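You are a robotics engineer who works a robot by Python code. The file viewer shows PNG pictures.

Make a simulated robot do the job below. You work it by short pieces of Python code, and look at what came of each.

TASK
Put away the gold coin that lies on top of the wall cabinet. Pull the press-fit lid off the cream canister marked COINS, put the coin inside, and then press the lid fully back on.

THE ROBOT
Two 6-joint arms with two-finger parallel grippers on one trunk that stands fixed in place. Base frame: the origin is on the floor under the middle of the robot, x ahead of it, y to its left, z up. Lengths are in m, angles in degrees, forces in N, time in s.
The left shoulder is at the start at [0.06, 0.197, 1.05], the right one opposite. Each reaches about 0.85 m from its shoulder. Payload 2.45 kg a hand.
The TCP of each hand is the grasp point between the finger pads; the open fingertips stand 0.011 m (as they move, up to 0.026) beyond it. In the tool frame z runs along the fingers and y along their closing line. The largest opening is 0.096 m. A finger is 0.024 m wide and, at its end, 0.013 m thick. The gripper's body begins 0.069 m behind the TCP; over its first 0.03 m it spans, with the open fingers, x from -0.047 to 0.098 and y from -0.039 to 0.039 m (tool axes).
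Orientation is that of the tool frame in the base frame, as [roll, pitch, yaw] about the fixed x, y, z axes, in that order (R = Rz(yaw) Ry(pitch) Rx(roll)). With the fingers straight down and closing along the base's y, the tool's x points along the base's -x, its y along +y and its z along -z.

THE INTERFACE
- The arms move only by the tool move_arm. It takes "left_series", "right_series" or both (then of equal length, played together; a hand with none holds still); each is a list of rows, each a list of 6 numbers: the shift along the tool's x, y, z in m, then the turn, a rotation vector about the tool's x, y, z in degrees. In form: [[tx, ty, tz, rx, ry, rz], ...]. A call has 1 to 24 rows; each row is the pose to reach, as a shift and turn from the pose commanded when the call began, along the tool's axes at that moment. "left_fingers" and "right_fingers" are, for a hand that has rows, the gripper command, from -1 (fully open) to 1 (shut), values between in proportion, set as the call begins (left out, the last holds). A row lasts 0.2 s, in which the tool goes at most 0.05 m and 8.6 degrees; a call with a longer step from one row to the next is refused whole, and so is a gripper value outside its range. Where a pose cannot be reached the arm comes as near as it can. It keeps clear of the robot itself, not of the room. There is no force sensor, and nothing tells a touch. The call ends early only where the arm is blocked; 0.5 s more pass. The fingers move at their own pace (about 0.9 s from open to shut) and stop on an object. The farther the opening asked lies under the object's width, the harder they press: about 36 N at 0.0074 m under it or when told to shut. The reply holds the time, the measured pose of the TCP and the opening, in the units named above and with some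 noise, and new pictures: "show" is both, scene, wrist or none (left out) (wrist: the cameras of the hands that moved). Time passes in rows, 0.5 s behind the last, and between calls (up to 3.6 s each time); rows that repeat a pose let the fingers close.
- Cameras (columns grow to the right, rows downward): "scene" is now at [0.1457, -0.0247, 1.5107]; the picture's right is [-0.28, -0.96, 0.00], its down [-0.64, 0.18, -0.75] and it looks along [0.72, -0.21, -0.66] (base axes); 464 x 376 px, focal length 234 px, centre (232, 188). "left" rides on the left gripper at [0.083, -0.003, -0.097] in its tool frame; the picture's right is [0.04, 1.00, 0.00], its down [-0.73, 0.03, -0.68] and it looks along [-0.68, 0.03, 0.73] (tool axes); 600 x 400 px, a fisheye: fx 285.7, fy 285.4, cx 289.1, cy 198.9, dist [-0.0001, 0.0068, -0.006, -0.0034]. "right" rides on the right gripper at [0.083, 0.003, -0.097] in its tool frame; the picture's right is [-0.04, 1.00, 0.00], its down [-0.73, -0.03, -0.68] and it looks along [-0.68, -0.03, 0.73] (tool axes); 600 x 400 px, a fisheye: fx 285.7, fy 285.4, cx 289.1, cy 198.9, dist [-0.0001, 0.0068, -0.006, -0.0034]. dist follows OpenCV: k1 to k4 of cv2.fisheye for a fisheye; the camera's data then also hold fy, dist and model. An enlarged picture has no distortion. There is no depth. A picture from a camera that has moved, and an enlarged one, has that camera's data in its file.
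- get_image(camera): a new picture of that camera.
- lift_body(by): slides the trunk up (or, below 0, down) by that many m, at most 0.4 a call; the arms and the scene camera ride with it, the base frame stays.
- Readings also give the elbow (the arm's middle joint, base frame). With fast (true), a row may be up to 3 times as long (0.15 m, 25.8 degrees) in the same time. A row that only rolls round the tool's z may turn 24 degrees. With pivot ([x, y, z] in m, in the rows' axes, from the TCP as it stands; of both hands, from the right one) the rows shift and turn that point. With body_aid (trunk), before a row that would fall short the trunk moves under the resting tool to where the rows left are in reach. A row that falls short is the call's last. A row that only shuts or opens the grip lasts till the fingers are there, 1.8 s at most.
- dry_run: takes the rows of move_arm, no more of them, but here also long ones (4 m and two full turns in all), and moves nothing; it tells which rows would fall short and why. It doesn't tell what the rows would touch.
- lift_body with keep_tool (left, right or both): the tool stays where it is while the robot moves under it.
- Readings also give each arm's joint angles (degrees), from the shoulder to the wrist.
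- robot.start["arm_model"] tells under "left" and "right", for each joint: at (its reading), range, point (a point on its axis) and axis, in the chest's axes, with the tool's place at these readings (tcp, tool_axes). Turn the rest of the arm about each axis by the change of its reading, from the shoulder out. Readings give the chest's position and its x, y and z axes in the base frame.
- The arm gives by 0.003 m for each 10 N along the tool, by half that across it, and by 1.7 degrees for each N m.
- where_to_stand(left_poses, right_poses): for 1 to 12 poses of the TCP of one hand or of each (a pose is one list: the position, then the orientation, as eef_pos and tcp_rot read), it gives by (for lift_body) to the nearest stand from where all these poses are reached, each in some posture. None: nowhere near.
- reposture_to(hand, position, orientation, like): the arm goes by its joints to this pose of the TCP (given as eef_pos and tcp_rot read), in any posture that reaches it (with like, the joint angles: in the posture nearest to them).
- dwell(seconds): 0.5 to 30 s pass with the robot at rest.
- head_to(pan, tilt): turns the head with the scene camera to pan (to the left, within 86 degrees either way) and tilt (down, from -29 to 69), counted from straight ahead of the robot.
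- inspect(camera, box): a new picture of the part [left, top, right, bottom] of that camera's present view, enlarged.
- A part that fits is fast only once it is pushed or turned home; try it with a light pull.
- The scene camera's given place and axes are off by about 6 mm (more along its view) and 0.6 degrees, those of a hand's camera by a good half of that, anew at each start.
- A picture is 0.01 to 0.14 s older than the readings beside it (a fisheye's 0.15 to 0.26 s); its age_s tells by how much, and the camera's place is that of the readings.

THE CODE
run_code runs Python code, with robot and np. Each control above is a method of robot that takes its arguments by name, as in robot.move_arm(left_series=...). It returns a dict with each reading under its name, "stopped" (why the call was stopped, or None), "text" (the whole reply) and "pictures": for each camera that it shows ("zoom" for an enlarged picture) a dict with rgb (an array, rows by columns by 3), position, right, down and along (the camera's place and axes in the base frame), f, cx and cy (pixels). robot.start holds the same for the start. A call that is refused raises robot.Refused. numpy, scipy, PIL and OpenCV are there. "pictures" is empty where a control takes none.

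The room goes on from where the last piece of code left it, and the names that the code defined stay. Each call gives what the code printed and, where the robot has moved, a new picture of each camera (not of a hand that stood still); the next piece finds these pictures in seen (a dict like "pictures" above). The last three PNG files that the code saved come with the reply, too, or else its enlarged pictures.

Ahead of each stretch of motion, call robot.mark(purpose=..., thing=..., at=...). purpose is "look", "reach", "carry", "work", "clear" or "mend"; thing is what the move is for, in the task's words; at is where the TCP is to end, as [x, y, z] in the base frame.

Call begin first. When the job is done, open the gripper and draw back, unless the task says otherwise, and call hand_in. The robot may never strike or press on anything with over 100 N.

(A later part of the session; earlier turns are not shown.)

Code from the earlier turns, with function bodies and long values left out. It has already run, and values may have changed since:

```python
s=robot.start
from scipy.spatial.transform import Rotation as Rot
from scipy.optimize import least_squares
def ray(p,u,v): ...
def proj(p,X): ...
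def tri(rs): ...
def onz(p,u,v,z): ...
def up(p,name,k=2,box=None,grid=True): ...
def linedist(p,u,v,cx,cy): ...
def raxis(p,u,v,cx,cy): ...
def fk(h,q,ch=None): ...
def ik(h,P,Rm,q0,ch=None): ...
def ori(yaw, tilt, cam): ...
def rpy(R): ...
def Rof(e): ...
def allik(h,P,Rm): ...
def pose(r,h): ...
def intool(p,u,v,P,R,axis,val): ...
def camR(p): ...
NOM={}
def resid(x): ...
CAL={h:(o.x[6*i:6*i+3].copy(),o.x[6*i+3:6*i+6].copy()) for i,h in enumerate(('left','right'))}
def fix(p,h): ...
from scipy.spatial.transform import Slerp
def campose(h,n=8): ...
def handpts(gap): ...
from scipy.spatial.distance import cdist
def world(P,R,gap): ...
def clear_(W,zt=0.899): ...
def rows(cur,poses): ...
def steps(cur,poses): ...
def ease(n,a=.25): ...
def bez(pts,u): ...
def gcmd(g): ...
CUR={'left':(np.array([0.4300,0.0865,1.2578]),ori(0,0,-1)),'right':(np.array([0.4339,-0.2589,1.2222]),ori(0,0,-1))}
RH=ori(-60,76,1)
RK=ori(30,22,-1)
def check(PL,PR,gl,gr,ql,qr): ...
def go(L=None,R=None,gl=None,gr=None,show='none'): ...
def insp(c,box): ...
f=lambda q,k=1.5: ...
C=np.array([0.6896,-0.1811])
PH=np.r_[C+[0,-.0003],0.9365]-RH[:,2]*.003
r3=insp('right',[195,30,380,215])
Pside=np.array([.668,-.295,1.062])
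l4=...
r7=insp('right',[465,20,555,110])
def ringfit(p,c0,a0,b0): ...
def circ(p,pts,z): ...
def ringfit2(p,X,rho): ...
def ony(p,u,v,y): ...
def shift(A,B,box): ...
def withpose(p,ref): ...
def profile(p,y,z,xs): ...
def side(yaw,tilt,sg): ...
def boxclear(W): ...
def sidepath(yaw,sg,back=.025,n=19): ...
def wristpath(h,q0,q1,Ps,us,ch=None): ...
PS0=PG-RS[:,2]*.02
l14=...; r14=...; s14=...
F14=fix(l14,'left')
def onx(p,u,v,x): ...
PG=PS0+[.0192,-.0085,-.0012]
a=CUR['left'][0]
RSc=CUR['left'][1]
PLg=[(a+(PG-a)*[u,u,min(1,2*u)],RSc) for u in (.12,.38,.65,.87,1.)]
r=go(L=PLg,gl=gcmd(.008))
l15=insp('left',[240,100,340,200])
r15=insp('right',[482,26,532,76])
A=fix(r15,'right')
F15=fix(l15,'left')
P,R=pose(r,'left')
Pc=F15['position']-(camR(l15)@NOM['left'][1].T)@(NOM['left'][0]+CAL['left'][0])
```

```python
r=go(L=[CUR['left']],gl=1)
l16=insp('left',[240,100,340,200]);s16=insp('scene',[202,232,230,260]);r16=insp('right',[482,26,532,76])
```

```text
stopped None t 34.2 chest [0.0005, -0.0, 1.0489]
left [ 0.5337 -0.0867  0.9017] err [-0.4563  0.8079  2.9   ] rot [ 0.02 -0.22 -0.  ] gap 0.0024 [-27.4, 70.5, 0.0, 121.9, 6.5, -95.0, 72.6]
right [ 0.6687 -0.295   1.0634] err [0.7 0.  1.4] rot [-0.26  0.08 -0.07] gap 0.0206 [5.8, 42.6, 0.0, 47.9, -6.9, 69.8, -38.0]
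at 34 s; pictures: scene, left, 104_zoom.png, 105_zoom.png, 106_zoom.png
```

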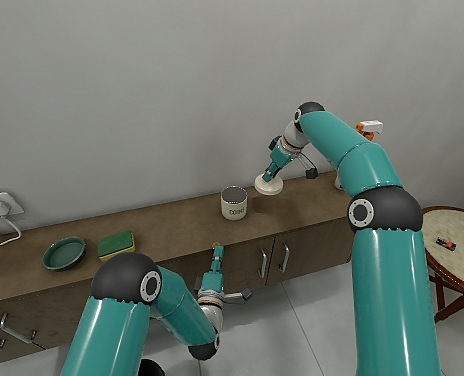

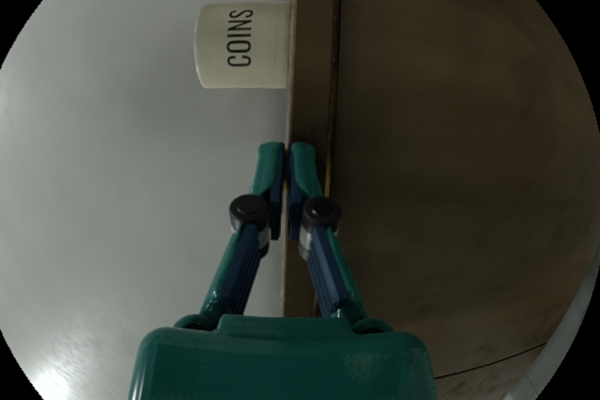

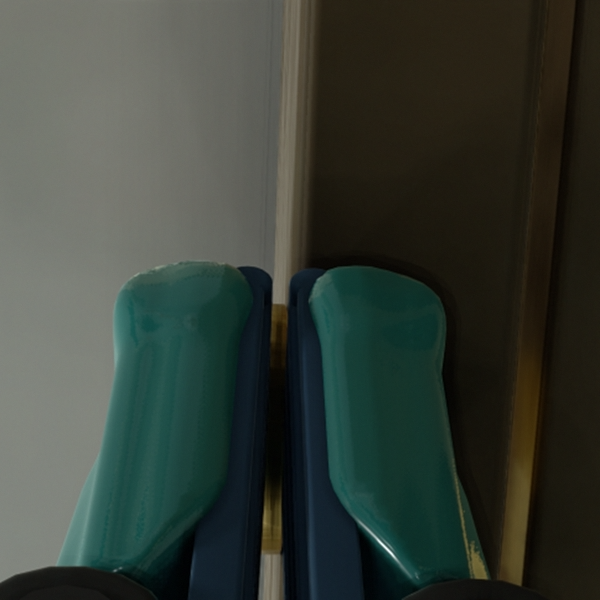

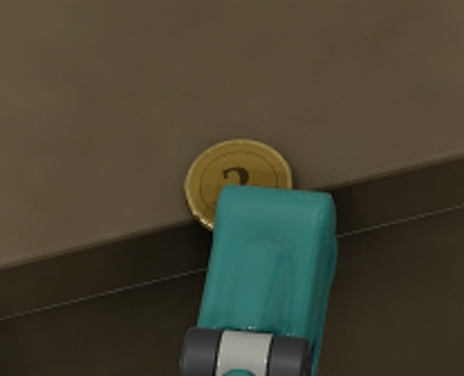

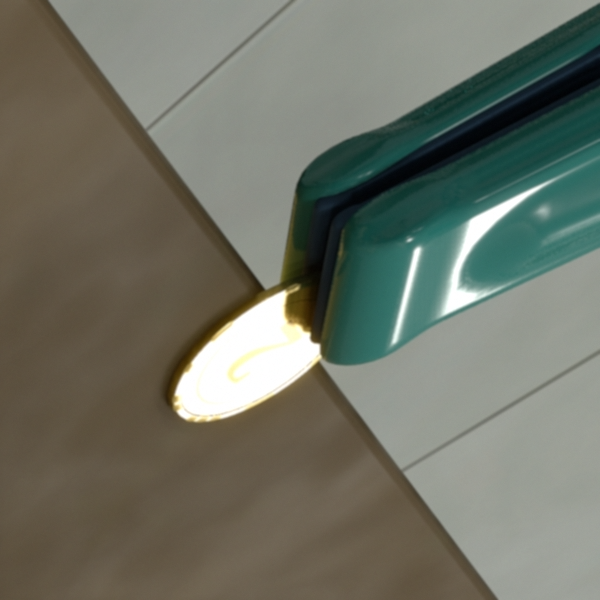

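```python
r17=insp('right',[335,35,455,180]);s17=insp('scene',[212,180,256,224])
rim4=[(133,222),(150,178),(200,143),(250,128),(300,123),(360,129),(420,151),(470,189),(492,237),(472,281),(420,313),(370,328),(320,332),(260,325),(200,304),(155,268)]
F4=fix(l4,'left')
def rimfit(p,pts,Rr=.0425):
    o=least_squares(lambda x:[np.hypot(*(onz(p,u,v,x[2])[:2]-x[:2]))-Rr for u,v in pts],[.69,-.18,.985],x_scale=1e-3);return o.x,np.abs(o.fun).max()
print(rimfit(F4,rim4))
RIM=.985
RD=ori(-42,42,-1);hd=np.array([np.cos(np.radians(-42)),np.sin(np.radians(-42)),0])
TIP=np.r_[C,RIM-.012]+hd*.008;PD=TIP-RD[:,2]*.024-[0,0,.0015]
a=CUR['left'][0];b=a+[-.001,0,.03]
qa,_=ik('left',b,RSc,r['left_joint angles']);qd,e=ik('left',PD,RD,[-32,64,0,52,-10,35,15]);print(qa,qd,e)
Ppre=PD-RD[:,2]*.04;qp,e=ik('left',Ppre,RD,qd);print(qp)
n=17;U=ease(n+3,.12)[:n];U=U/U[-1]
Ps=[bez([b,b+[.005,0,.09],Ppre-RD[:,2]*.05,Ppre],u) for u in U]
PP,qs=wristpath('left',qa,qp,Ps,U)
PL=[(a+[-.0005,0,.004],RSc),(a+[-.001,0,.016],RSc),(b,RSc)]+PP+[(Ppre+(PD-Ppre)*u,RD) for u in (.38,.7,.92,1)]
ring=np.array([[C[0]+.0425*np.cos(t),C[1]+.0425*np.sin(t),z] for t in np.radians(np.arange(0,360,4)) for z in (RIM,RIM-.01,RIM-.02,RIM-.03)])
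def fingerpts(gap):
    a=gap/2;pts=[(x,sg*y,z) for x in (-.012,0,.012) for sg in (1,-1) for y in (a,a+.013) for z in np.arange(.024,-.07,-.004)]
    pts+=[(-.009+.012*np.cos(t),0,.031+.012*np.sin(t)) for t in np.arange(0,6.28,.4)]
    return np.r_[np.array(pts),handpts(gap)]
lid=np.array([[Pside[0]+.0047+.045*np.cos(t),Pside[1]+.002+.045*np.sin(t),z] for t in np.radians(np.arange(0,360,10)) for z in (1.008,1.03)])
q=r['left_joint angles']
for P_,R_ in PL:
    q,e=ik('left',P_,R_,q);W=fingerpts(.0024)@R_.T+P_
    print(P_.round(3),q[[0,1,3,4,5,6]].round(0),round(e,3),'coin',(P_+R_@[-.009,0,.031]).round(3),boxclear(W),'rim',cdist(W,ring).min().round(4),'R',cdist(W,np.r_[lid,world(*CUR['right'],.021)]).min().round(3))
print('open',cdist(fingerpts(.012)@RD.T+PD,ring).min(),steps(CUR['left'],PL),len(PL))
print(robot.dry_run(left_series=rows(CUR['left'],PL))['text'])
```

```text
(array([ 0.6902, -0.1828,  0.9782]), np.float64(0.0005875659482048809))
[-29.0144  65.9451   0.     123.9554   8.1851 -92.3904  72.7178] [-29.7284  66.4662   0.      50.4553 -11.0293  32.4741 -10.0823] 1.1978831300992007e-12
[-30.1401  58.5381   0.      60.3555 -12.0607  30.6143  -8.6463]
[ 0.534 -0.088  0.903] [-27.  70. 122.   7. -95.  73.] 0.0 coin [ 0.566 -0.091  0.903] 0.0 rim 0.1118 R 0.198
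[ 0.533 -0.088  0.915] [-28.  68. 123.   7. -94.  73.] 0.0 coin [ 0.565 -0.091  0.915] 0.0 rim 0.1071 R 0.193
[ 0.533 -0.088  0.929] [-29.  66. 124.   8. -92.  73.] 0.0 coin [ 0.565 -0.091  0.929] 0.0121 rim 0.1027 R 0.188
[ 0.533 -0.088  0.932] [-29.  65. 125.   8. -91.  72.] 0.0 coin [ 0.565 -0.091  0.932] 0.0152 rim 0.1016 R 0.187
[ 0.535 -0.088  0.943] [-29.  61. 126.   7. -86.  68.] 0.0 coin [ 0.567 -0.092  0.942] 0.0239 rim 0.0984 R 0.182
[ 0.538 -0.089  0.958] [-29.  56. 126.   6. -78.  63.] 0.0 coin [ 0.57  -0.095  0.956] 0.0371 rim 0.093 R 0.175
[ 0.544 -0.092  0.972] [-29.  52. 126.   5. -70.  58.] 0.0 coin [ 0.575 -0.099  0.969] 0.0494 rim 0.0866 R 0.166
[ 0.551 -0.095  0.985] [-28.  49. 124.   3. -63.  53.] 0.0 coin [ 0.582 -0.103  0.981] 0.0605 rim 0.0786 R 0.157
[ 0.56  -0.099  0.996] [-28.  46. 122.   2. -55.  48.] 0.0 coin [ 0.59  -0.108  0.992] 0.0705 rim 0.0692 R 0.148
[ 0.569 -0.103  1.006] [-28.  44. 119.   1. -47.  43.] 0.0 coin [ 0.599 -0.114  1.002] 0.0791 rim 0.06 R 0.138
[ 0.579 -0.108  1.014] [-28.  43. 115.  -1. -39.  38.] 0.0 coin [ 0.609 -0.12   1.009] 0.0865 rim 0.0514 R 0.129
[ 0.59  -0.114  1.021] [-28.  43. 111.  -2. -32.  32.] 0.0 coin [ 0.619 -0.127  1.015] 0.0925 rim 0.044 R 0.12
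[ 0.601 -0.119  1.027] [-28.  43. 106.  -3. -24.  27.] 0.0 coin [ 0.629 -0.134  1.02 ] 0.0973 rim 0.0375 R 0.111
[ 0.612 -0.125  1.03 ] [-28.  44. 100.  -4. -16.  22.] 0.0 coin [ 0.639 -0.141  1.023] 0.1006 rim 0.0327 R 0.103
[ 0.623 -0.131  1.033] [-28.  45.  95.  -6.  -8.  17.] 0.0 coin [ 0.649 -0.148  1.024] 0.0987 rim 0.0292 R 0.095
[ 0.633 -0.137  1.033] [-28.  47.  89.  -7.  -0.  12.] 0.0 coin [ 0.658 -0.154  1.023] 0.0982 rim 0.0273 R 0.087
[ 0.643 -0.143  1.032] [-29.  49.  82.  -8.   7.   7.] 0.0 coin [ 0.667 -0.161  1.021] 0.1001 rim 0.0215 R 0.08
[ 0.651 -0.148  1.03 ] [-29.  52.  75. -10.  15.   2.] 0.0 coin [ 0.674 -0.167  1.016] 0.0999 rim 0.0174 R 0.073
[ 0.658 -0.153  1.025] [-30.  55.  68. -11.  23.  -4.] 0.0 coin [ 0.68  -0.172  1.01 ] 0.0956 rim 0.015 R 0.068
[ 0.664 -0.158  1.019] [-30.  59.  60. -12.  31.  -9.] 0.0 coin [ 0.684 -0.176  1.002] 0.0876 rim 0.014 R 0.063
[ 0.671 -0.165  1.008] [-30.  61.  57. -12.  31.  -9.] 0.0 coin [ 0.692 -0.183  0.991] 0.0763 rim 0.014 R 0.057
[ 0.678 -0.17   0.998] [-30.  64.  54. -11.  32. -10.] 0.0 coin [ 0.698 -0.189  0.981] 0.0667 rim 0.014 R 0.055
[ 0.682 -0.174  0.992] [-30.  66.  51. -11.  32. -10.] 0.0 coin [ 0.702 -0.193  0.975] 0.0602 rim 0.0082 R 0.055
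[ 0.684 -0.176  0.989] [-30.  66.  50. -11.  32. -10.] 0.0 coin [ 0.704 -0.194  0.972] 0.0578 rim 0.0071 R 0.055
open 0.005388167050725254 (np.float64(0.01586190814928601), np.float64(7.557433924550103)) 24
every row is in reach
at 34 s; pictures: scene, 108_zoom.png, 109_zoom.png
```

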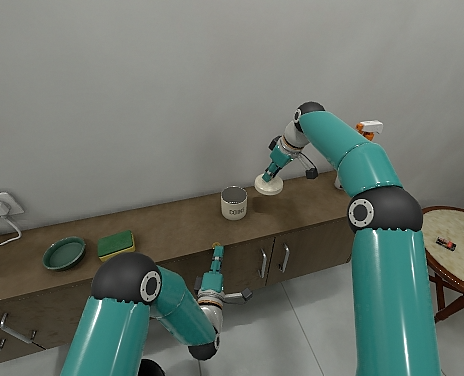

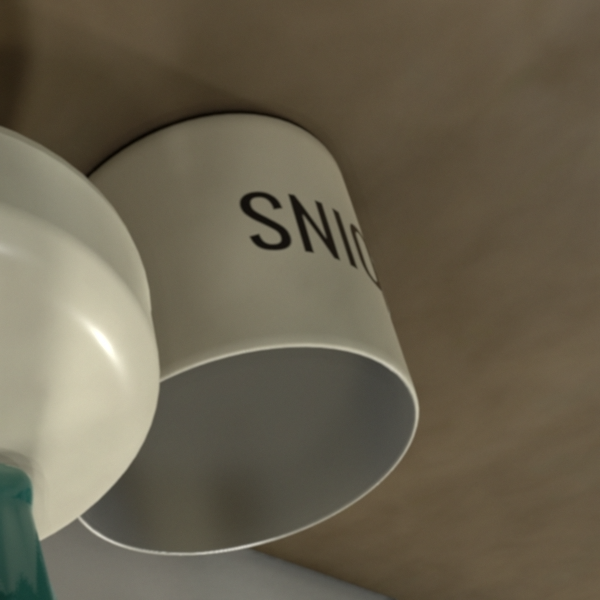

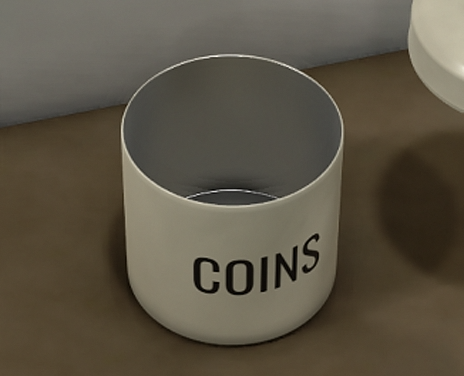

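```python
PD=PD-[0,0,.004]
PL=[(a+[-.0005,0,.004],RSc),(a+[-.001,0,.016],RSc),(b,RSc)]+PP+[(Ppre+(PD-Ppre)*u,RD) for u in (.34,.68,.91,1)]
robot.mark(purpose='carry',thing='gold coin into the cream canister',at=PD.round(4).tolist())
r=go(L=PL)
s18=insp('scene',[206,174,262,230]);r18=insp('right',[335,60,475,200]);l18=insp('left',[190,50,390,250])
```

```text
stopped None t 39.5 chest [0.0008, -0.0, 1.0489]
left [ 0.6831 -0.1766  0.9871] err [-0.5109 -0.8926  1.7645] rot [-0.06  0.05 -0.17] gap 0.0 [-29.7, 65.9, 0.0, 51.7, -11.1, 31.7, -10.0]
right [ 0.669  -0.295   1.0633] err [1.  0.  1.3] rot [-0.26  0.08 -0.07] gap 0.0206 [5.8, 42.6, 0.0, 47.9, -6.9, 69.8, -38.0]
at 39 s; pictures: scene, left, 113_zoom.png, 114_zoom.png, 115_zoom.png
```

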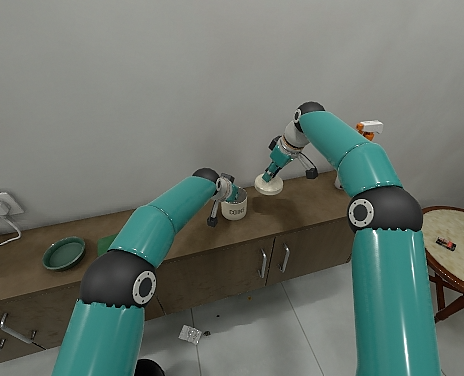

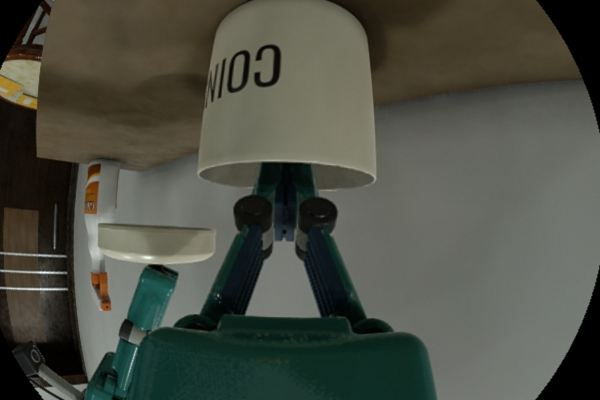

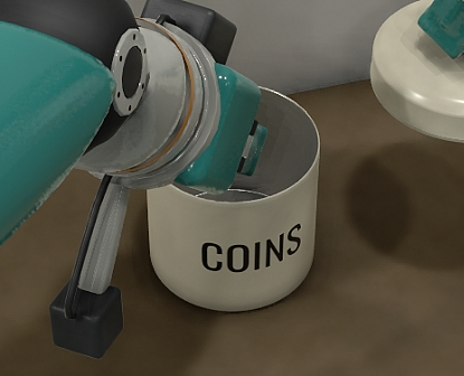

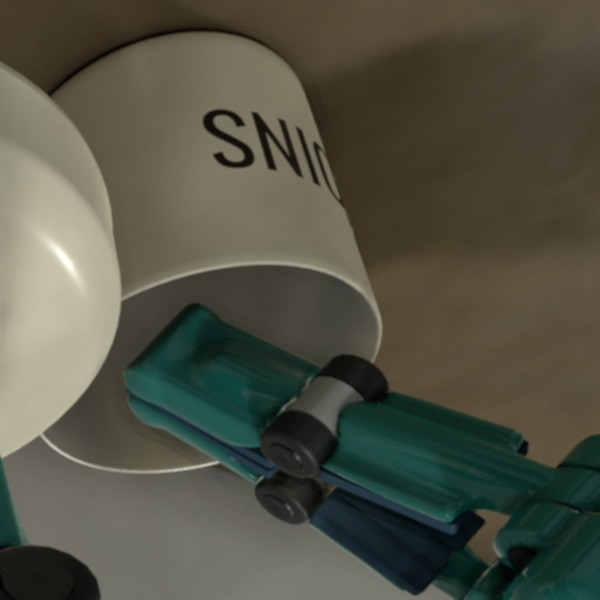

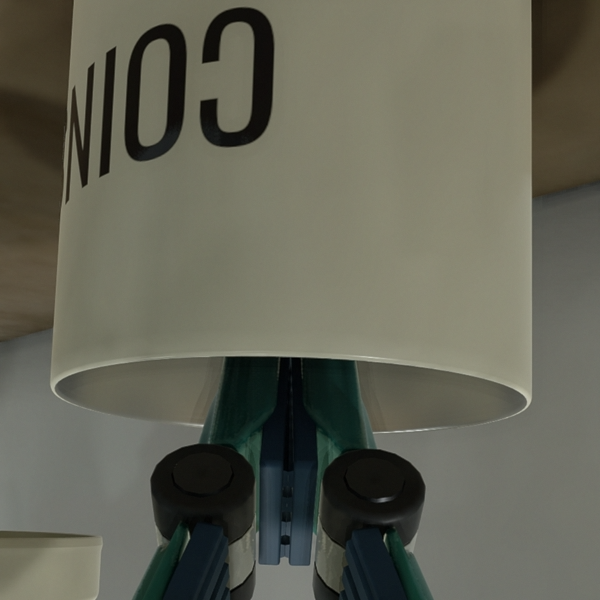

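```python
f1=insp('scene',[200,265,300,345]);f2=insp('scene',[140,195,300,290]);f3=insp('scene',[238,286,262,310])
```

```text
at 39 s; pictures: 117_zoom.png, 118_zoom.png, 119_zoom.png
```

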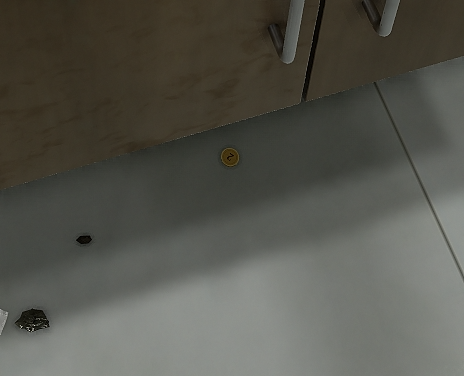

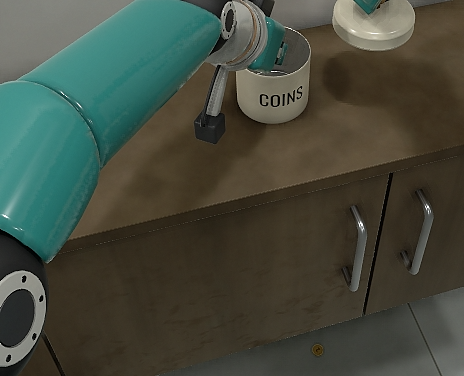

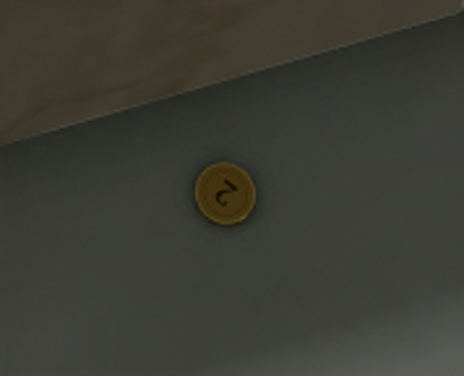

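```python
X=onz(f3,225,193,.0024);print('coin',X,'dia',np.linalg.norm(onz(f3,194,193,.002)-onz(f3,256,193,.002)))
print('cabinet bottom edge at x=.565',[onx(f3,*q,.565) for q in ((0,146),(464,12))])
for h,sh in (('left',[.06,.197,.525]),('right',[.06,-.197,.525])): print(h,np.linalg.norm(X-sh),np.hypot(*(X[:2]-sh[:2])))
for tilt in (0,20,40,50,60,70):
    R_=ori(0,tilt,1);P_=X-R_[:,2]*.024
    try: print(tilt,robot.where_to_stand(right_poses=[np.r_[P_,rpy(R_)].tolist()])['text'])
    except Exception as e: print(tilt,e)
g1=robot.get_image(camera='scene')['pictures']['scene'];up(g1,'a.png',2.5)
```

```text
coin [ 0.7377 -0.313   0.0024] dia 0.02511860424444099
cabinet bottom edge at x=.565 [array([ 0.565 , -0.1608,  0.5161]), array([ 0.565 , -0.2953,  0.5148])]
left 0.9962670700627809 0.8481965072384335
right 0.8636434458426935 0.6875821707600055
0 by: None
20 by: None
40 by: None
50 by: None
60 by: None
70 by: None
at 39 s; pictures: scene, a.png
```

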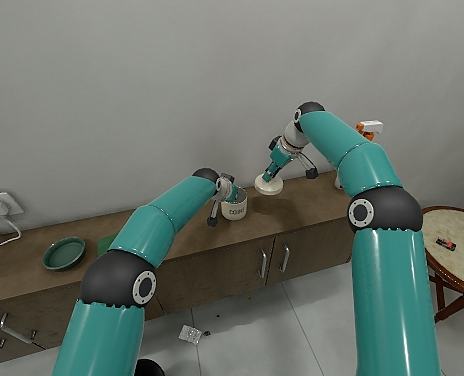

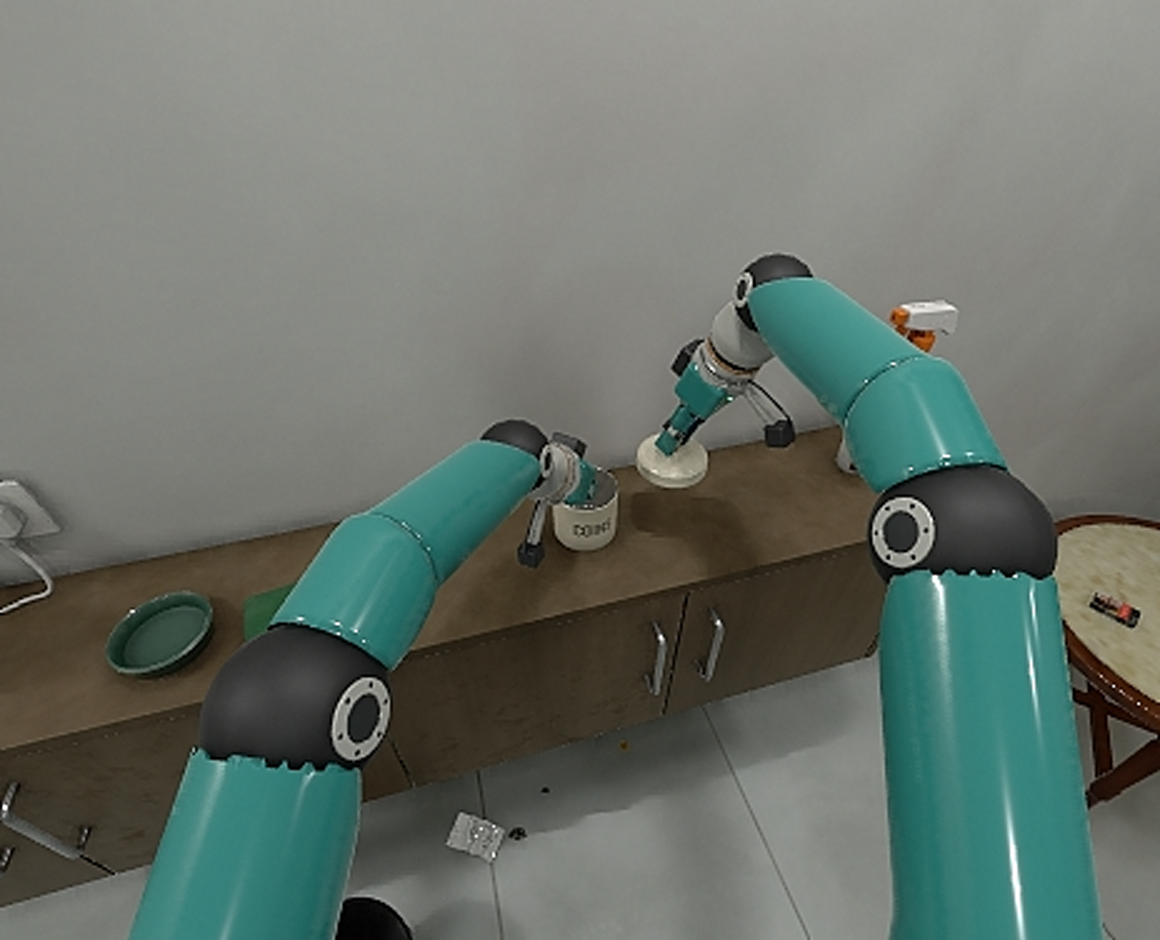

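```python
def spot(p,u,v,w=3):
    g=p['rgb'].astype(float).mean(2);u=int(round(u));v=int(round(v));a=g[v-w:v+w+1,u-w:u+w+1];wt=np.clip(np.percentile(a,70)-a-3,0,None)
    yy,xx=np.mgrid[v-w:v+w+1,u-w:u+w+1];return (xx*wt).sum()/wt.sum(),(yy*wt).sum()/wt.sum()
SR,SL=s['pictures']['right'],s['pictures']['left']
for nm,qs_,qr,ql in (('big',(32,320),(346,41),(268,42)),('small',(84,239),(329,57),(250,59))):
    print(nm,'scene',onz(f1,*qs_,.003),'right',onz(fix(SR,'right'),*spot(SR,*qr),.003),'left',onz(fix(SL,'left'),*spot(SL,*ql),.003))
print('coin f1',onz(f1,230,157,.0024))
ch=np.array([.0007,0,.5237])
def far(x): 
    p_,R_,pts=fk('right',[x[0],x[1],0,x[2],x[3],x[4],0],ch);return -np.linalg.norm(p_-pts[1])
from scipy.optimize import minimize
o=minimize(far,[0,100,10,0,0],bounds=[(-30,30),(60,118),(2,60),(-30,30),(-40,40)]);print(o.x,-o.fun)
for x in (.70,.71,.72,.73,.74):
    X_=np.array([x,-.30,.003]);d=X_-[.06,-.197,.525];hdg=np.degrees(np.arctan2(d[1],d[0]));tl=np.degrees(np.arctan2(np.hypot(*d[:2]),-d[2]))
    R_=ori(hdg,tl,-1);P_=X_-R_[:,2]*.026;q,e=ik('right',P_,R_,[0,110,0,15,0,0,0],ch)
    print(x,round(np.linalg.norm(d),4),round(tl,1),q.round(0),round(e,4),robot.where_to_stand(right_poses=[np.r_[P_,rpy(R_)].tolist()])['text'])
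r19=insp('right',[195,30,380,215]);print(shift(r3,r19,(245,375,350,495)),shift(r3,r19,(180,150,420,230)))
up(SR,'a.png',6,(310,25,390,75));up(SL,'b.png',6,(230,25,310,75))
```

```text
big scene [ 0.6189 -0.0132  0.003 ] right [ 0.6058 -0.008   0.003 ] left [ 0.6082 -0.0035  0.003 ]
small scene [ 0.6915 -0.0966  0.003 ] right [ 0.6794 -0.0899  0.003 ] left [ 0.6785 -0.0858  0.003 ]
coin f1 [ 0.7377 -0.3131  0.0024]
[ -0.5993 100.5967  13.0819   0.5887  -7.082 ] 0.8456481572467284
0.7 0.8323 51.2 [ 23.  98.   0.  54.  -0. -29. -24.] 0.0 by: None
0.71 0.84 51.6 [ 23. 100.   0.  50.  -0. -27. -24.] 0.0 by: None
0.72 0.8478 52.0 [ 23. 102.   0.  45.  -0. -24. -24.] 0.0 by: None
0.73 0.8556 52.4 [ 22. 104.   0.  39.  -0. -21. -24.] 0.0 by: None
0.74 0.8634 52.8 [ 22. 107.   0.  32.  -0. -17. -24.] 0.0 by: None
(array([-0.0564, -0.4483], dtype=float32), 0.9390341639518738) (array([3.7422, 0.6251], dtype=float32), 0.9651974439620972)
at 39 s; pictures: scene, a.png, b.png
```

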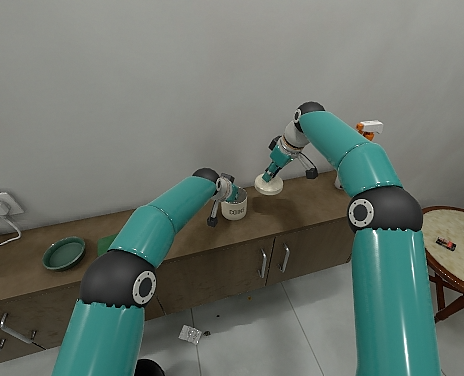

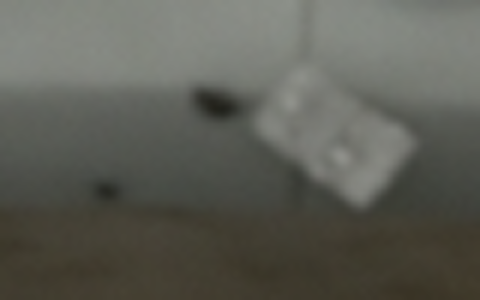

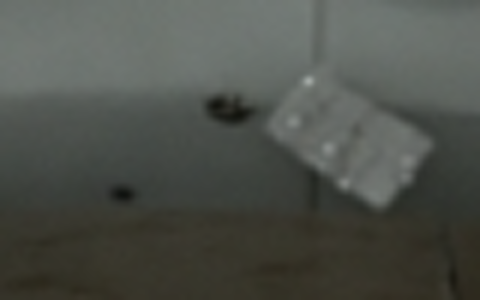

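```python
def wts(h,P_,R_):
    return robot.where_to_stand(**{h+'_poses':[np.r_[P_,rpy(R_)].tolist()]})['text']
for X_,tl in (((.45,-.3,.003),0),((.5,-.3,.003),20),((.55,-.3,.003),30),((.6,-.3,.003),40),((.65,-.3,.003),50),((.68,-.3,.003),50),((.7,-.3,.05),52),((.726,-.3,.05),54),((.726,-.3,.1),57),((.726,-.3,.2),62),((.45,-.3,.05),0),((.45,-.3,.1),0),((.4,-.3,.003),0),((.35,-.3,.003),0)):
    R_=ori(-9,tl,-1);P_=np.array(X_)-R_[:,2]*.026;q,e=ik('right',P_,R_,[0,110,0,15,0,0,0],ch)
    print(X_,tl,q.round(0),round(e,4),wts('right',P_,R_))
```

```text
(0.45, -0.3, 0.003) 0 [ 26.  76.   0.  91. -77.  18.  58.] 0.0 by: -0.5
(0.5, -0.3, 0.003) 20 [  27.   77.    0.   96. -155.   25.  132.] 0.0 by: -0.5
(0.55, -0.3, 0.003) 30 [ 27.  81.   0.  91.  13. -30. -36.] 0.0 by: -0.5
(0.6, -0.3, 0.003) 40 [ 26.  86.   0.  83.   4. -36. -29.] 0.0 by: -0.5
(0.65, -0.3, 0.003) 50 [ 26.  93.   0.  71.  -2. -40. -23.] 0.0 by: -0.5
(0.68, -0.3, 0.003) 50 [ 24.  95.   0.  62.  -0. -33. -24.] 0.0 by: -0.5
(0.7, -0.3, 0.05) 52 [ 22.  89.   0.  67.   2. -34. -24.] 0.0 by: -0.5
(0.726, -0.3, 0.05) 54 [ 21.  93.   0.  58.   1. -31. -24.] 0.0 by: -0.5
(0.726, -0.3, 0.1) 57 [ 20.  85.   0.  70.   1. -37. -23.] 0.0 by: -0.5
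(0.726, -0.3, 0.2) 62 [ 17.  71.   0.  87.   2. -44. -23.] 0.0 by: -0.5
(0.45, -0.3, 0.05) 0 [ 24.  68.   0.  98. -74.  19.  57.] 0.0 by: -0.5
(0.45, -0.3, 0.1) 0 [ 22.  61.   0. 104. -68.  20.  52.] 0.0 by: -0.4
(0.4, -0.3, 0.003) 0 [  29.   74.    0.  102. -107.   18.   86.] 0.0 by: -0.5
(0.35, -0.3, 0.003) 0 [  33.   73.    0.  111. -131.   22.  107.] 0.0 by: -0.4
at 39 s; pictures: scene
```

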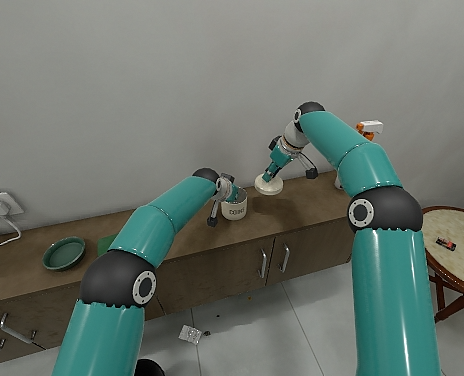

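```python
up(SR,'a.png',5,(380,0,490,60));up(SL,'b.png',5,(300,0,410,60))
b1=insp('scene',[95,330,195,376]);b2=insp('right',[470,0,600,130])
im=robot.get_image(camera='right')['pictures']['right'];up(im,'c.png',1.5)
print({k:v for k,v in b1.items() if k!='rgb'})
# bin rim seen earlier by the right camera (r7)
A=fix(r7,'right');rimr7=[(200,335),(215,280),(250,220),(300,162),(350,118),(410,93),(440,115),(435,165),(400,230),(350,290),(290,340),(225,366)]
for z in (.1,.15,.2,.25,.3):
    X=np.array([onz(A,*q,z)[:2] for q in rimr7]);o=least_squares(lambda x:np.hypot(*(X-x[:2]).T)-x[2],[.4,.2,.1]);print(z,o.x,np.abs(o.fun).max().round(4),'left cam centre ray',onz(fix(SL,'left'),351,8,z)[:2],'scene far rim',onz(seen['scene'],143,359,z)[:2])
```

```text
{'position': array([ 0.1463, -0.0248,  1.5106]), 'right': array([-0.2792, -0.9602,  0.0002]), 'down': array([-0.6363,  0.1848, -0.749 ]), 'along': array([ 0.7192, -0.2092, -0.6626]), 'f': 1085.8, 'cx': 635.7, 'cy': -496.3, 'age_s': 0.023}
0.1 [0.3602 0.4385 0.1403] 0.0023 left cam centre ray [0.4077 0.3413] scene far rim [0.5664 0.3145]
0.15 [0.3705 0.4001 0.1334] 0.0022 left cam centre ray [0.4053 0.331 ] scene far rim [0.5516 0.3025]
0.2 [0.3808 0.3616 0.1266] 0.0021 left cam centre ray [0.4028 0.3207] scene far rim [0.5367 0.2904]
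0.25 [0.3911 0.3232 0.1197] 0.0019 left cam centre ray [0.4004 0.3104] scene far rim [0.5218 0.2784]
0.3 [0.4014 0.2848 0.1128] 0.0018 left cam centre ray [0.398  0.3002] scene far rim [0.5069 0.2664]
at 39 s; pictures: a.png, b.png, c.png
```

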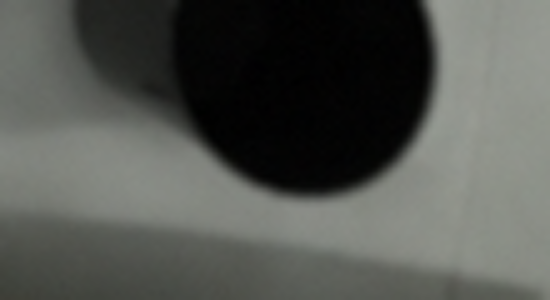

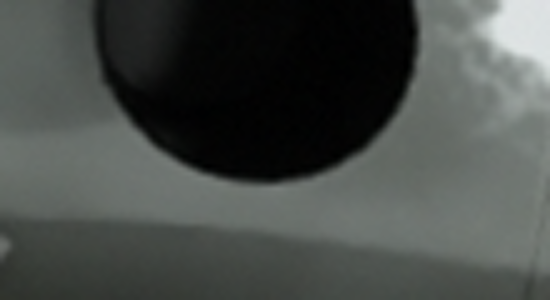

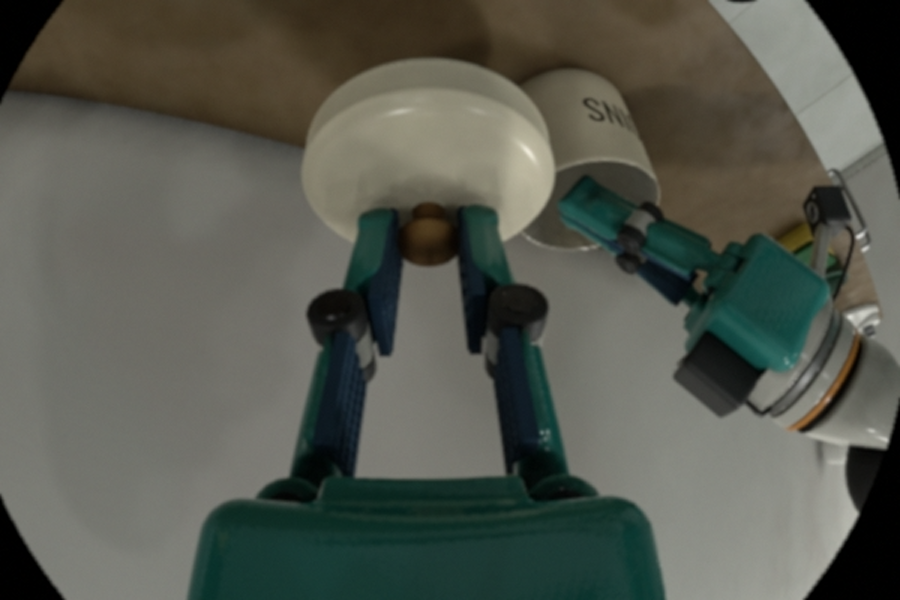

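```python
def handpts(gap):
    pts=[]
    a=gap/2;ky=a+.009;kz=-.070+np.sqrt(.046**2-(ky-.019)**2)
    for sg in (1,-1):
        for x in (-.012,.012):
            for y in (a,a+.013):
                for z in (kz+.05,kz+.03,kz+.01): pts.append((x,sg*y,z))
        for x in (-.018,0,.018): pts+=[(x,sg*(ky+.011),kz),(x,sg*(ky+.008),kz+.008)]
        for x in (-.03,0,.03):
            for z in (-.072,-.1,-.12): pts.append((x,sg*.045,z))
        for x,z in ((.098,-.083),(.068,-.111),(.118,-.105),(.088,-.133),(.083,-.097)):
            for y in (.02,.01,0): pts.append((x,sg*y,z))
        for z in (-.095,-.13): pts.append((-.056,sg*.02,z))
    for z in (-.1,-.125,-.15,-.18,-.22,-.26):
        for an in np.arange(0,360,30): pts.append((.05*np.cos(np.radians(an)),.05*np.sin(np.radians(an)),z))
    return np.array(pts)
Plid=np.array([.668,-.305,.9527])
n=9
PR1=[(bez([Pside,Plid+[0,0,.05],Plid+[0,0,.012],Plid],u),RK) for u in ease(n,.3)]
Pq=PD-RD[:,2]*.08
PL1=[(PD+(Pq-PD)*u,RD) for u in ease(n,.3)]
qq,_=ik('left',Pq,RD,r['left_joint angles'])
PH0=PH-RH[:,2]*.08;qH0,_=ik('left',PH0,RH,[-12,59,0,88,112,39,25])
n=22;U=ease(n,.12)
PL2,qs=wristpath('left',qq,qH0,[bez([Pq,Pq+[-.035,.035,.0],PH0-RH[:,2]*.035+[0,0,.02],PH0],u) for u in U],U)
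PL2[-1]=(PH0,RH)
RRp=ori(-5,15,-1);PRp=np.array([.45,-.31,.98]);sr=Slerp([0,1],Rot.from_matrix([RK,RRp]))
Ur=ease(n-2,.2)
PR2=[(Plid,RK)]*2+[(bez([Plid,Plid-RK[:,2]*.09,[.56,-.33,1.05],PRp],u),sr(u).as_matrix()) for u in Ur]
check(PL1[::2]+PL2,PR1[::2]+PR2,.096,.045,r['left_joint angles'],r['right_joint angles'])
print(steps(PL1[-1],PL2),steps(PR1[-1],PR2))
print(robot.dry_run(left_series=rows(CUR['left'],PL1[-1:]+PL2),right_series=rows(CUR['right'],PR1[-1:]+PR2))['text'])
```

```text
[ 0.682 -0.175  0.987] [-30.  66.  52. -11.  32. -10.] 0.0 (np.float64(0.076), np.float64(0.065), np.float64(0.003)) | [  6.  43.  49.  -7.  68. -38.] 0.0 (np.float64(0.131), np.float64(0.095), np.float64(0.057)) 0.053
[ 0.673 -0.166  1.001] [-30.  62.  56. -12.  31.  -9.] 0.0 (np.float64(0.09), np.float64(0.074), np.float64(0.01)) | [  8.  43.  55.  -6.  62. -40.] 0.0 (np.float64(0.094), np.float64(0.095), np.float64(0.038)) 0.048
[ 0.661 -0.155  1.02 ] [-30.  58.  62. -12.  30.  -8.] 0.0 (np.float64(0.108), np.float64(0.087), np.float64(0.025)) | [ 10.  44.  60.  -6.  56. -41.] 0.0 (np.float64(0.055), np.float64(0.095), np.float64(0.04)) 0.061
[ 0.648 -0.144  1.038] [-30.  53.  67. -13.  30.  -8.] 0.0 (np.float64(0.126), np.float64(0.099), np.float64(0.046)) | [ 11.  45.  62.  -6.  52. -41.] 0.0 (np.float64(0.032), np.float64(0.095), np.float64(0.041)) 0.074
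[ 0.644 -0.14   1.045] [-30.  52.  68. -13.  30.  -8.] 0.0 (np.float64(0.133), np.float64(0.104), np.float64(0.055)) | [ 11.  46.  63.  -6.  52. -42.] 0.0 (np.float64(0.027), np.float64(0.095), np.float64(0.041)) 0.081
[ 0.643 -0.139  1.045] [-30.  52.  68. -12.  30.  -7.] 0.0 (np.float64(0.132), np.float64(0.105), np.float64(0.055)) | [ 11.  46.  63.  -6.  52. -42.] 0.0 (np.float64(0.027), np.float64(0.095), np.float64(0.041)) 0.082
[ 0.64  -0.136  1.045] [-30.  51.  69.  -8.  30.  -6.] 0.0 (np.float64(0.127), np.float64(0.11), np.float64(0.056)) | [ 11.  46.  63.  -6.  52. -42.] 0.0 (np.float64(0.027), np.float64(0.095), np.float64(0.041)) 0.084
[ 0.636 -0.131  1.043] [-28.  50.  70.  -2.  31.  -5.] 0.0 (np.float64(0.119), np.float64(0.117), np.float64(0.058)) | [ 11.  45.  63.  -6.  52. -41.] 0.0 (np.float64(0.029), np.float64(0.096), np.float64(0.041)) 0.087
[ 0.632 -0.126  1.042] [-27.  50.  71.   5.  31.  -3.] 0.0 (np.float64(0.11), np.float64(0.126), np.float64(0.059)) | [ 11.  45.  63.  -6.  52. -40.] 0.0 (np.float64(0.034), np.float64(0.098), np.float64(0.043)) 0.092
[ 0.63  -0.121  1.039] [-25.  49.  72.  11.  32.  -1.] 0.0 (np.float64(0.101), np.float64(0.134), np.float64(0.06)) | [ 10.  43.  64.  -7.  53. -38.] 0.0 (np.float64(0.043), np.float64(0.103), np.float64(0.046)) 0.097
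[ 0.628 -0.117  1.036] [-24.  49.  73.  17.  32.   0.] 0.0 (np.float64(0.093), np.float64(0.143), np.float64(0.063)) | [ 10.  41.  65.  -8.  53. -35.] 0.0 (np.float64(0.055), np.float64(0.11), np.float64(0.05)) 0.102
[ 0.626 -0.113  1.032] [-22.  49.  74.  24.  33.   2.] 0.0 (np.float64(0.085), np.float64(0.148), np.float64(0.066)) | [ 10.  39.  67.  -9.  54. -32.] 0.0 (np.float64(0.066), np.float64(0.119), np.float64(0.055)) 0.109
[ 0.626 -0.11   1.027] [-21.  49.  75.  30.  33.   4.] 0.0 (np.float64(0.078), np.float64(0.148), np.float64(0.07)) | [  9.  37.  69. -10.  54. -29.] 0.0 (np.float64(0.076), np.float64(0.13), np.float64(0.06)) 0.116
[ 0.626 -0.107  1.022] [-19.  49.  76.  37.  34.   5.] 0.0 (np.float64(0.072), np.float64(0.144), np.float64(0.067)) | [  9.  35.  72. -11.  54. -26.] 0.0 (np.float64(0.084), np.float64(0.141), np.float64(0.067)) 0.125
[ 0.626 -0.104  1.017] [-18.  50.  77.  43.  34.   7.] 0.0 (np.float64(0.065), np.float64(0.142), np.float64(0.062)) | [  9.  32.  75. -13.  53. -23.] 0.0 (np.float64(0.09), np.float64(0.154), np.float64(0.074)) 0.133
[ 0.627 -0.102  1.011] [-17.  50.  78.  50.  35.   9.] 0.0 (np.float64(0.058), np.float64(0.134), np.float64(0.057)) | [  9.  30.  78. -14.  52. -20.] 0.0 (np.float64(0.095), np.float64(0.168), np.float64(0.082)) 0.145
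[ 0.628 -0.1    1.006] [-15.  51.  79.  56.  35.  10.] 0.0 (np.float64(0.052), np.float64(0.127), np.float64(0.051)) | [  9.  27.  82. -15.  52. -17.] 0.0 (np.float64(0.098), np.float64(0.182), np.float64(0.091)) 0.16
[ 0.63  -0.099  1.   ] [-14.  52.  80.  62.  36.  12.] 0.0 (np.float64(0.047), np.float64(0.119), np.float64(0.046)) | [  9.  25.  86. -16.  50. -14.] 0.0 (np.float64(0.099), np.float64(0.196), np.float64(0.101)) 0.176
[ 0.632 -0.098  0.994] [-13.  53.  81.  69.  36.  14.] 0.0 (np.float64(0.043), np.float64(0.113), np.float64(0.043)) | [  8.  23.  90. -18.  49. -10.] 0.0 (np.float64(0.098), np.float64(0.211), np.float64(0.111)) 0.185
[ 0.634 -0.098  0.987] [-12.  54.  82.  75.  37.  15.] 0.0 (np.float64(0.04), np.float64(0.107), np.float64(0.042)) | [  8.  20.  94. -19.  48.  -6.] 0.0 (np.float64(0.103), np.float64(0.227), np.float64(0.122)) 0.182
[ 0.637 -0.099  0.981] [-12.  55.  83.  82.  37.  17.] 0.0 (np.float64(0.039), np.float64(0.103), np.float64(0.039)) | [  8.  18.  99. -21.  46.  -3.] 0.0 (np.float64(0.225), np.float64(0.244), np.float64(0.134)) 0.176
[ 0.639 -0.1    0.976] [-11.  56.  84.  88.  38.  19.] 0.0 (np.float64(0.039), np.float64(0.099), np.float64(0.038)) | [  8.  16. 103. -23.  44.   2.] 0.0 (9, np.float64(0.262), np.float64(0.148)) 0.172
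[ 0.642 -0.102  0.97 ] [-11.  57.  85.  94.  38.  20.] 0.0 (np.float64(0.039), np.float64(0.097), np.float64(0.038)) | [  9.  14. 108. -25.  42.   6.] 0.0 (9, np.float64(0.28), np.float64(0.162)) 0.171
[ 0.645 -0.105  0.965] [-11.  58.  86. 101.  39.  22.] 0.0 (np.float64(0.036), np.float64(0.095), np.float64(0.04)) | [  9.  12. 113. -28.  39.  10.] 0.0 (9, np.float64(0.296), np.float64(0.175)) 0.173
[ 0.647 -0.108  0.96 ] [-12.  59.  87. 107.  39.  24.] 0.0 (np.float64(0.03), np.float64(0.093), np.float64(0.041)) | [  9.  11. 116. -30.  38.  14.] 0.0 (9, np.float64(0.307), np.float64(0.185)) 0.177
[ 0.649 -0.111  0.957] [-12.  59.  87. 111.  39.  25.] 0.0 (np.float64(0.027), np.float64(0.092), np.float64(0.041)) | [  9.  10. 118. -31.  37.  16.] 0.0 (9, np.float64(0.314), np.float64(0.191)) 0.18
[ 0.649 -0.112  0.957] [-12.  60.  87. 112.  39.  25.] 0.0 (np.float64(0.026), np.float64(0.092), np.float64(0.041)) | [  9.  10. 119. -31.  36.  16.] 0.0 (9, np.float64(0.317), np.float64(0.193)) 0.182
(np.float64(0.006593739726672211), np.float64(9.136660252704925)) (np.float64(0.020577876795715624), np.float64(2.229477889213184))
every row is in reach
at 39 s; pictures: scene
```

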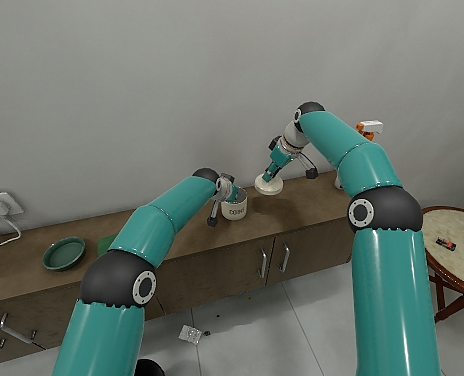

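```python
robot.mark(purpose='mend',thing='lid (set it down to free the right hand for the fallen coin)',at=Plid.round(4).tolist())
r=go(PL1,PR1)
r20=insp('right',[195,30,380,215]);s20=insp('scene',[205,170,305,240])
```

```text
stopped None t 42.4 chest [0.0004, 0.0003, 1.0489]
left [ 0.6427 -0.1395  1.0459] err [-1.13    0.3885  1.1129] rot [-0.07 -0.07 -0.  ] gap 0.0 [-30.6, 51.3, 0.0, 68.6, -12.8, 29.7, -7.6]
right [ 0.6689 -0.3043  0.9567] err [0.9 0.7 4. ] rot [-0.13  0.04 -0.04] gap 0.0206 [10.7, 45.2, 0.0, 62.5, -5.9, 52.2, -41.3]
at 42 s; pictures: scene, right, left, 156_zoom.png, 157_zoom.png
```

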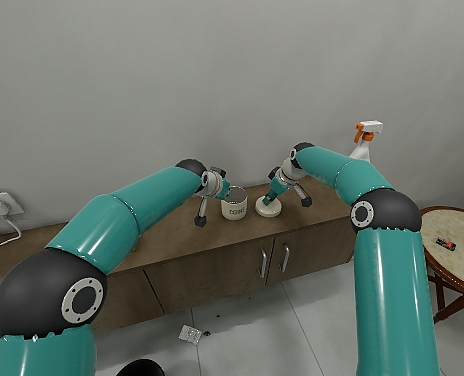

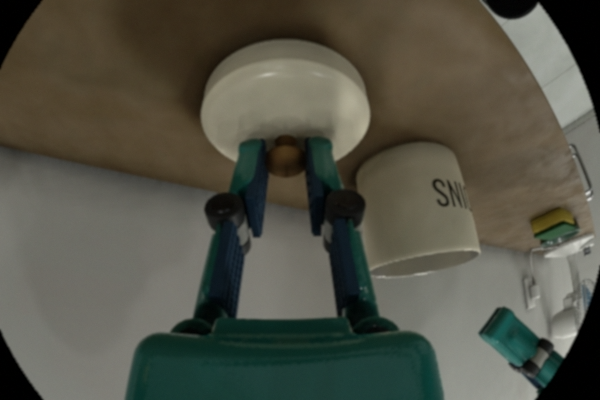

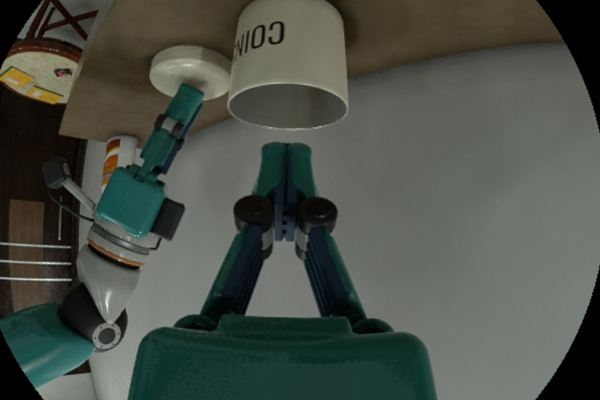

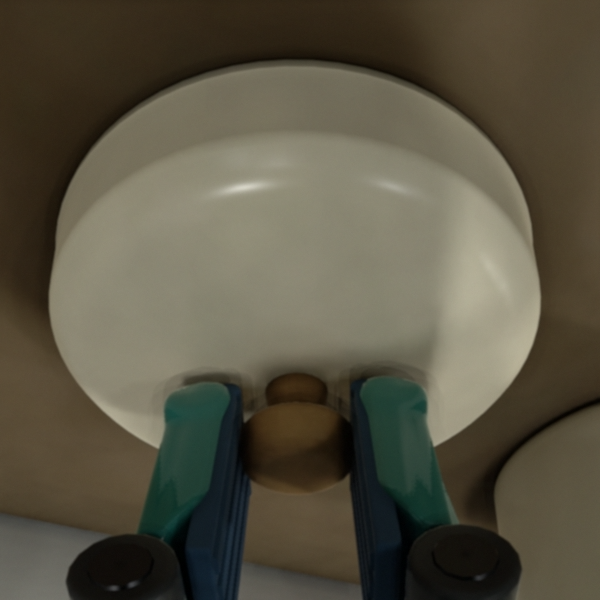

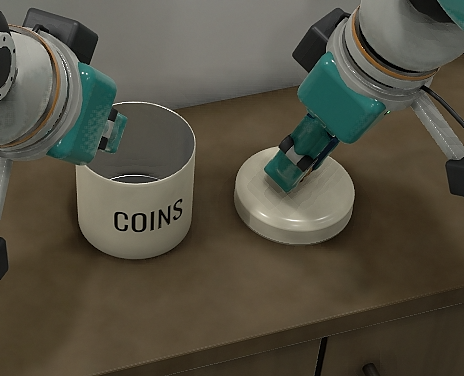

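```python
Plid2=Plid+[0,0,.0025]
n=24;U=ease(n,.1)
PL2,qs=wristpath('left',qq,qH0,[bez([Pq,Pq+[-.035,.035,.0],PH0-RH[:,2]*.035+[0,0,.02],PH0+[0,0,.002]],u) for u in U],U)
PL2[-1]=(PH0+[0,0,.002],RH)
PR2=[(Plid2,RK)]*3+[(bez([Plid2,Plid2-RK[:,2]*.09,[.56,-.33,1.05],PRp],u),sr(u).as_matrix()) for u in ease(n-3,.2)]
print(steps(CUR['left'],PL2),steps(CUR['right'],PR2))
robot.mark(purpose='mend',thing='cream canister (take it along to the fallen coin)',at=PH.round(4).tolist())
r=go(PL2,PR2,gl=-1,gr=gcmd(.042))
l21=insp('left',[185,5,385,205])
```

```text
(np.float64(0.006108359634458267), np.float64(8.183171319942176)) (np.float64(0.01994752505582509), np.float64(2.1221092656533456))
stopped None t 47.9 chest [0.0005, -0.0, 1.0489]
left [ 0.6485 -0.1126  0.9593] err [-0.8327 -0.945   0.7205] rot [-0.04  0.06  0.21] gap 0.0954 [-12.2, 58.8, 0.0, 87.7, 112.0, 39.4, 25.1]
right [ 0.4504 -0.3095  0.9814] err [0.4 0.5 1.4] rot [ 0.29 -0.02  0.28] gap 0.042 [8.9, 9.5, 0.0, 118.7, -30.3, 36.8, 15.4]
at 48 s; pictures: scene, right, left, 160_zoom.png
```

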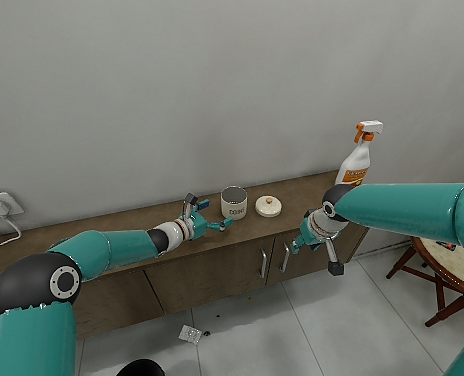

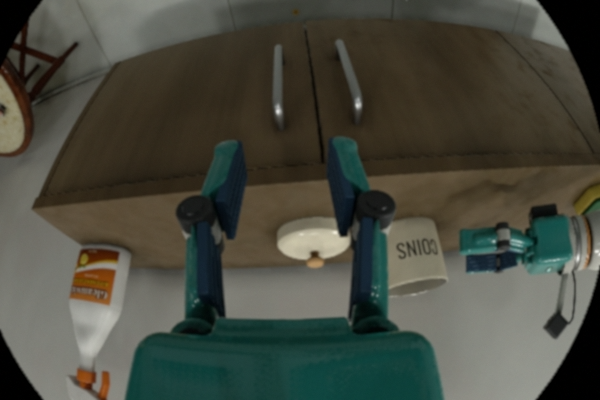

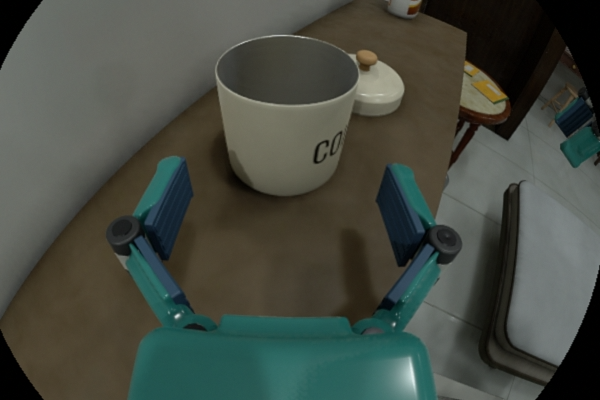

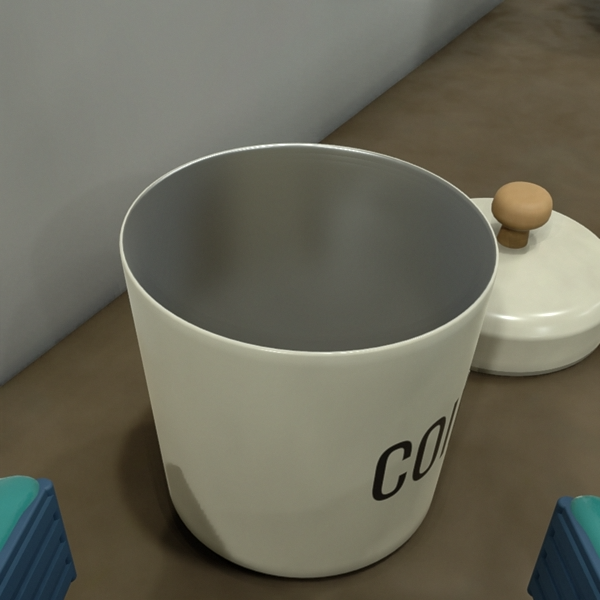

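```python
r21=insp('right',[280,0,312,32]);r22=insp('right',[450,190,600,350])
rim21=[(120,243),(138,196),(190,163),(250,147),(300,143),(370,150),(440,176),(485,215),(500,255),(478,300),(420,334),(370,348),(320,353),(250,345),(190,323),(140,287)]
x,e=rimfit(fix(l21,'left'),rim21);print(x,e,RH.T@(np.r_[x[:2],.938]-(l21['position']-RH@NOM['left'][0])))
g=r21['rgb'].astype(float);m=(g[...,0]-g[...,2])>18;yy,xx=np.nonzero(m);print(xx.mean(),yy.mean(),onz(fix(r21,'right'),xx.mean(),yy.mean(),.0024),onz(r21,xx.mean(),yy.mean(),.0024))
```

```text
[ 0.6894 -0.1805  0.9793] 0.0005639553767945102 [-0.0008 -0.0006  0.0835]
368.72436978783054 491.8753831167288 [ 0.8148 -0.2785  0.0024] [ 0.822  -0.2828  0.0024]
at 48 s; pictures: 162_zoom.png, 163_zoom.png
```

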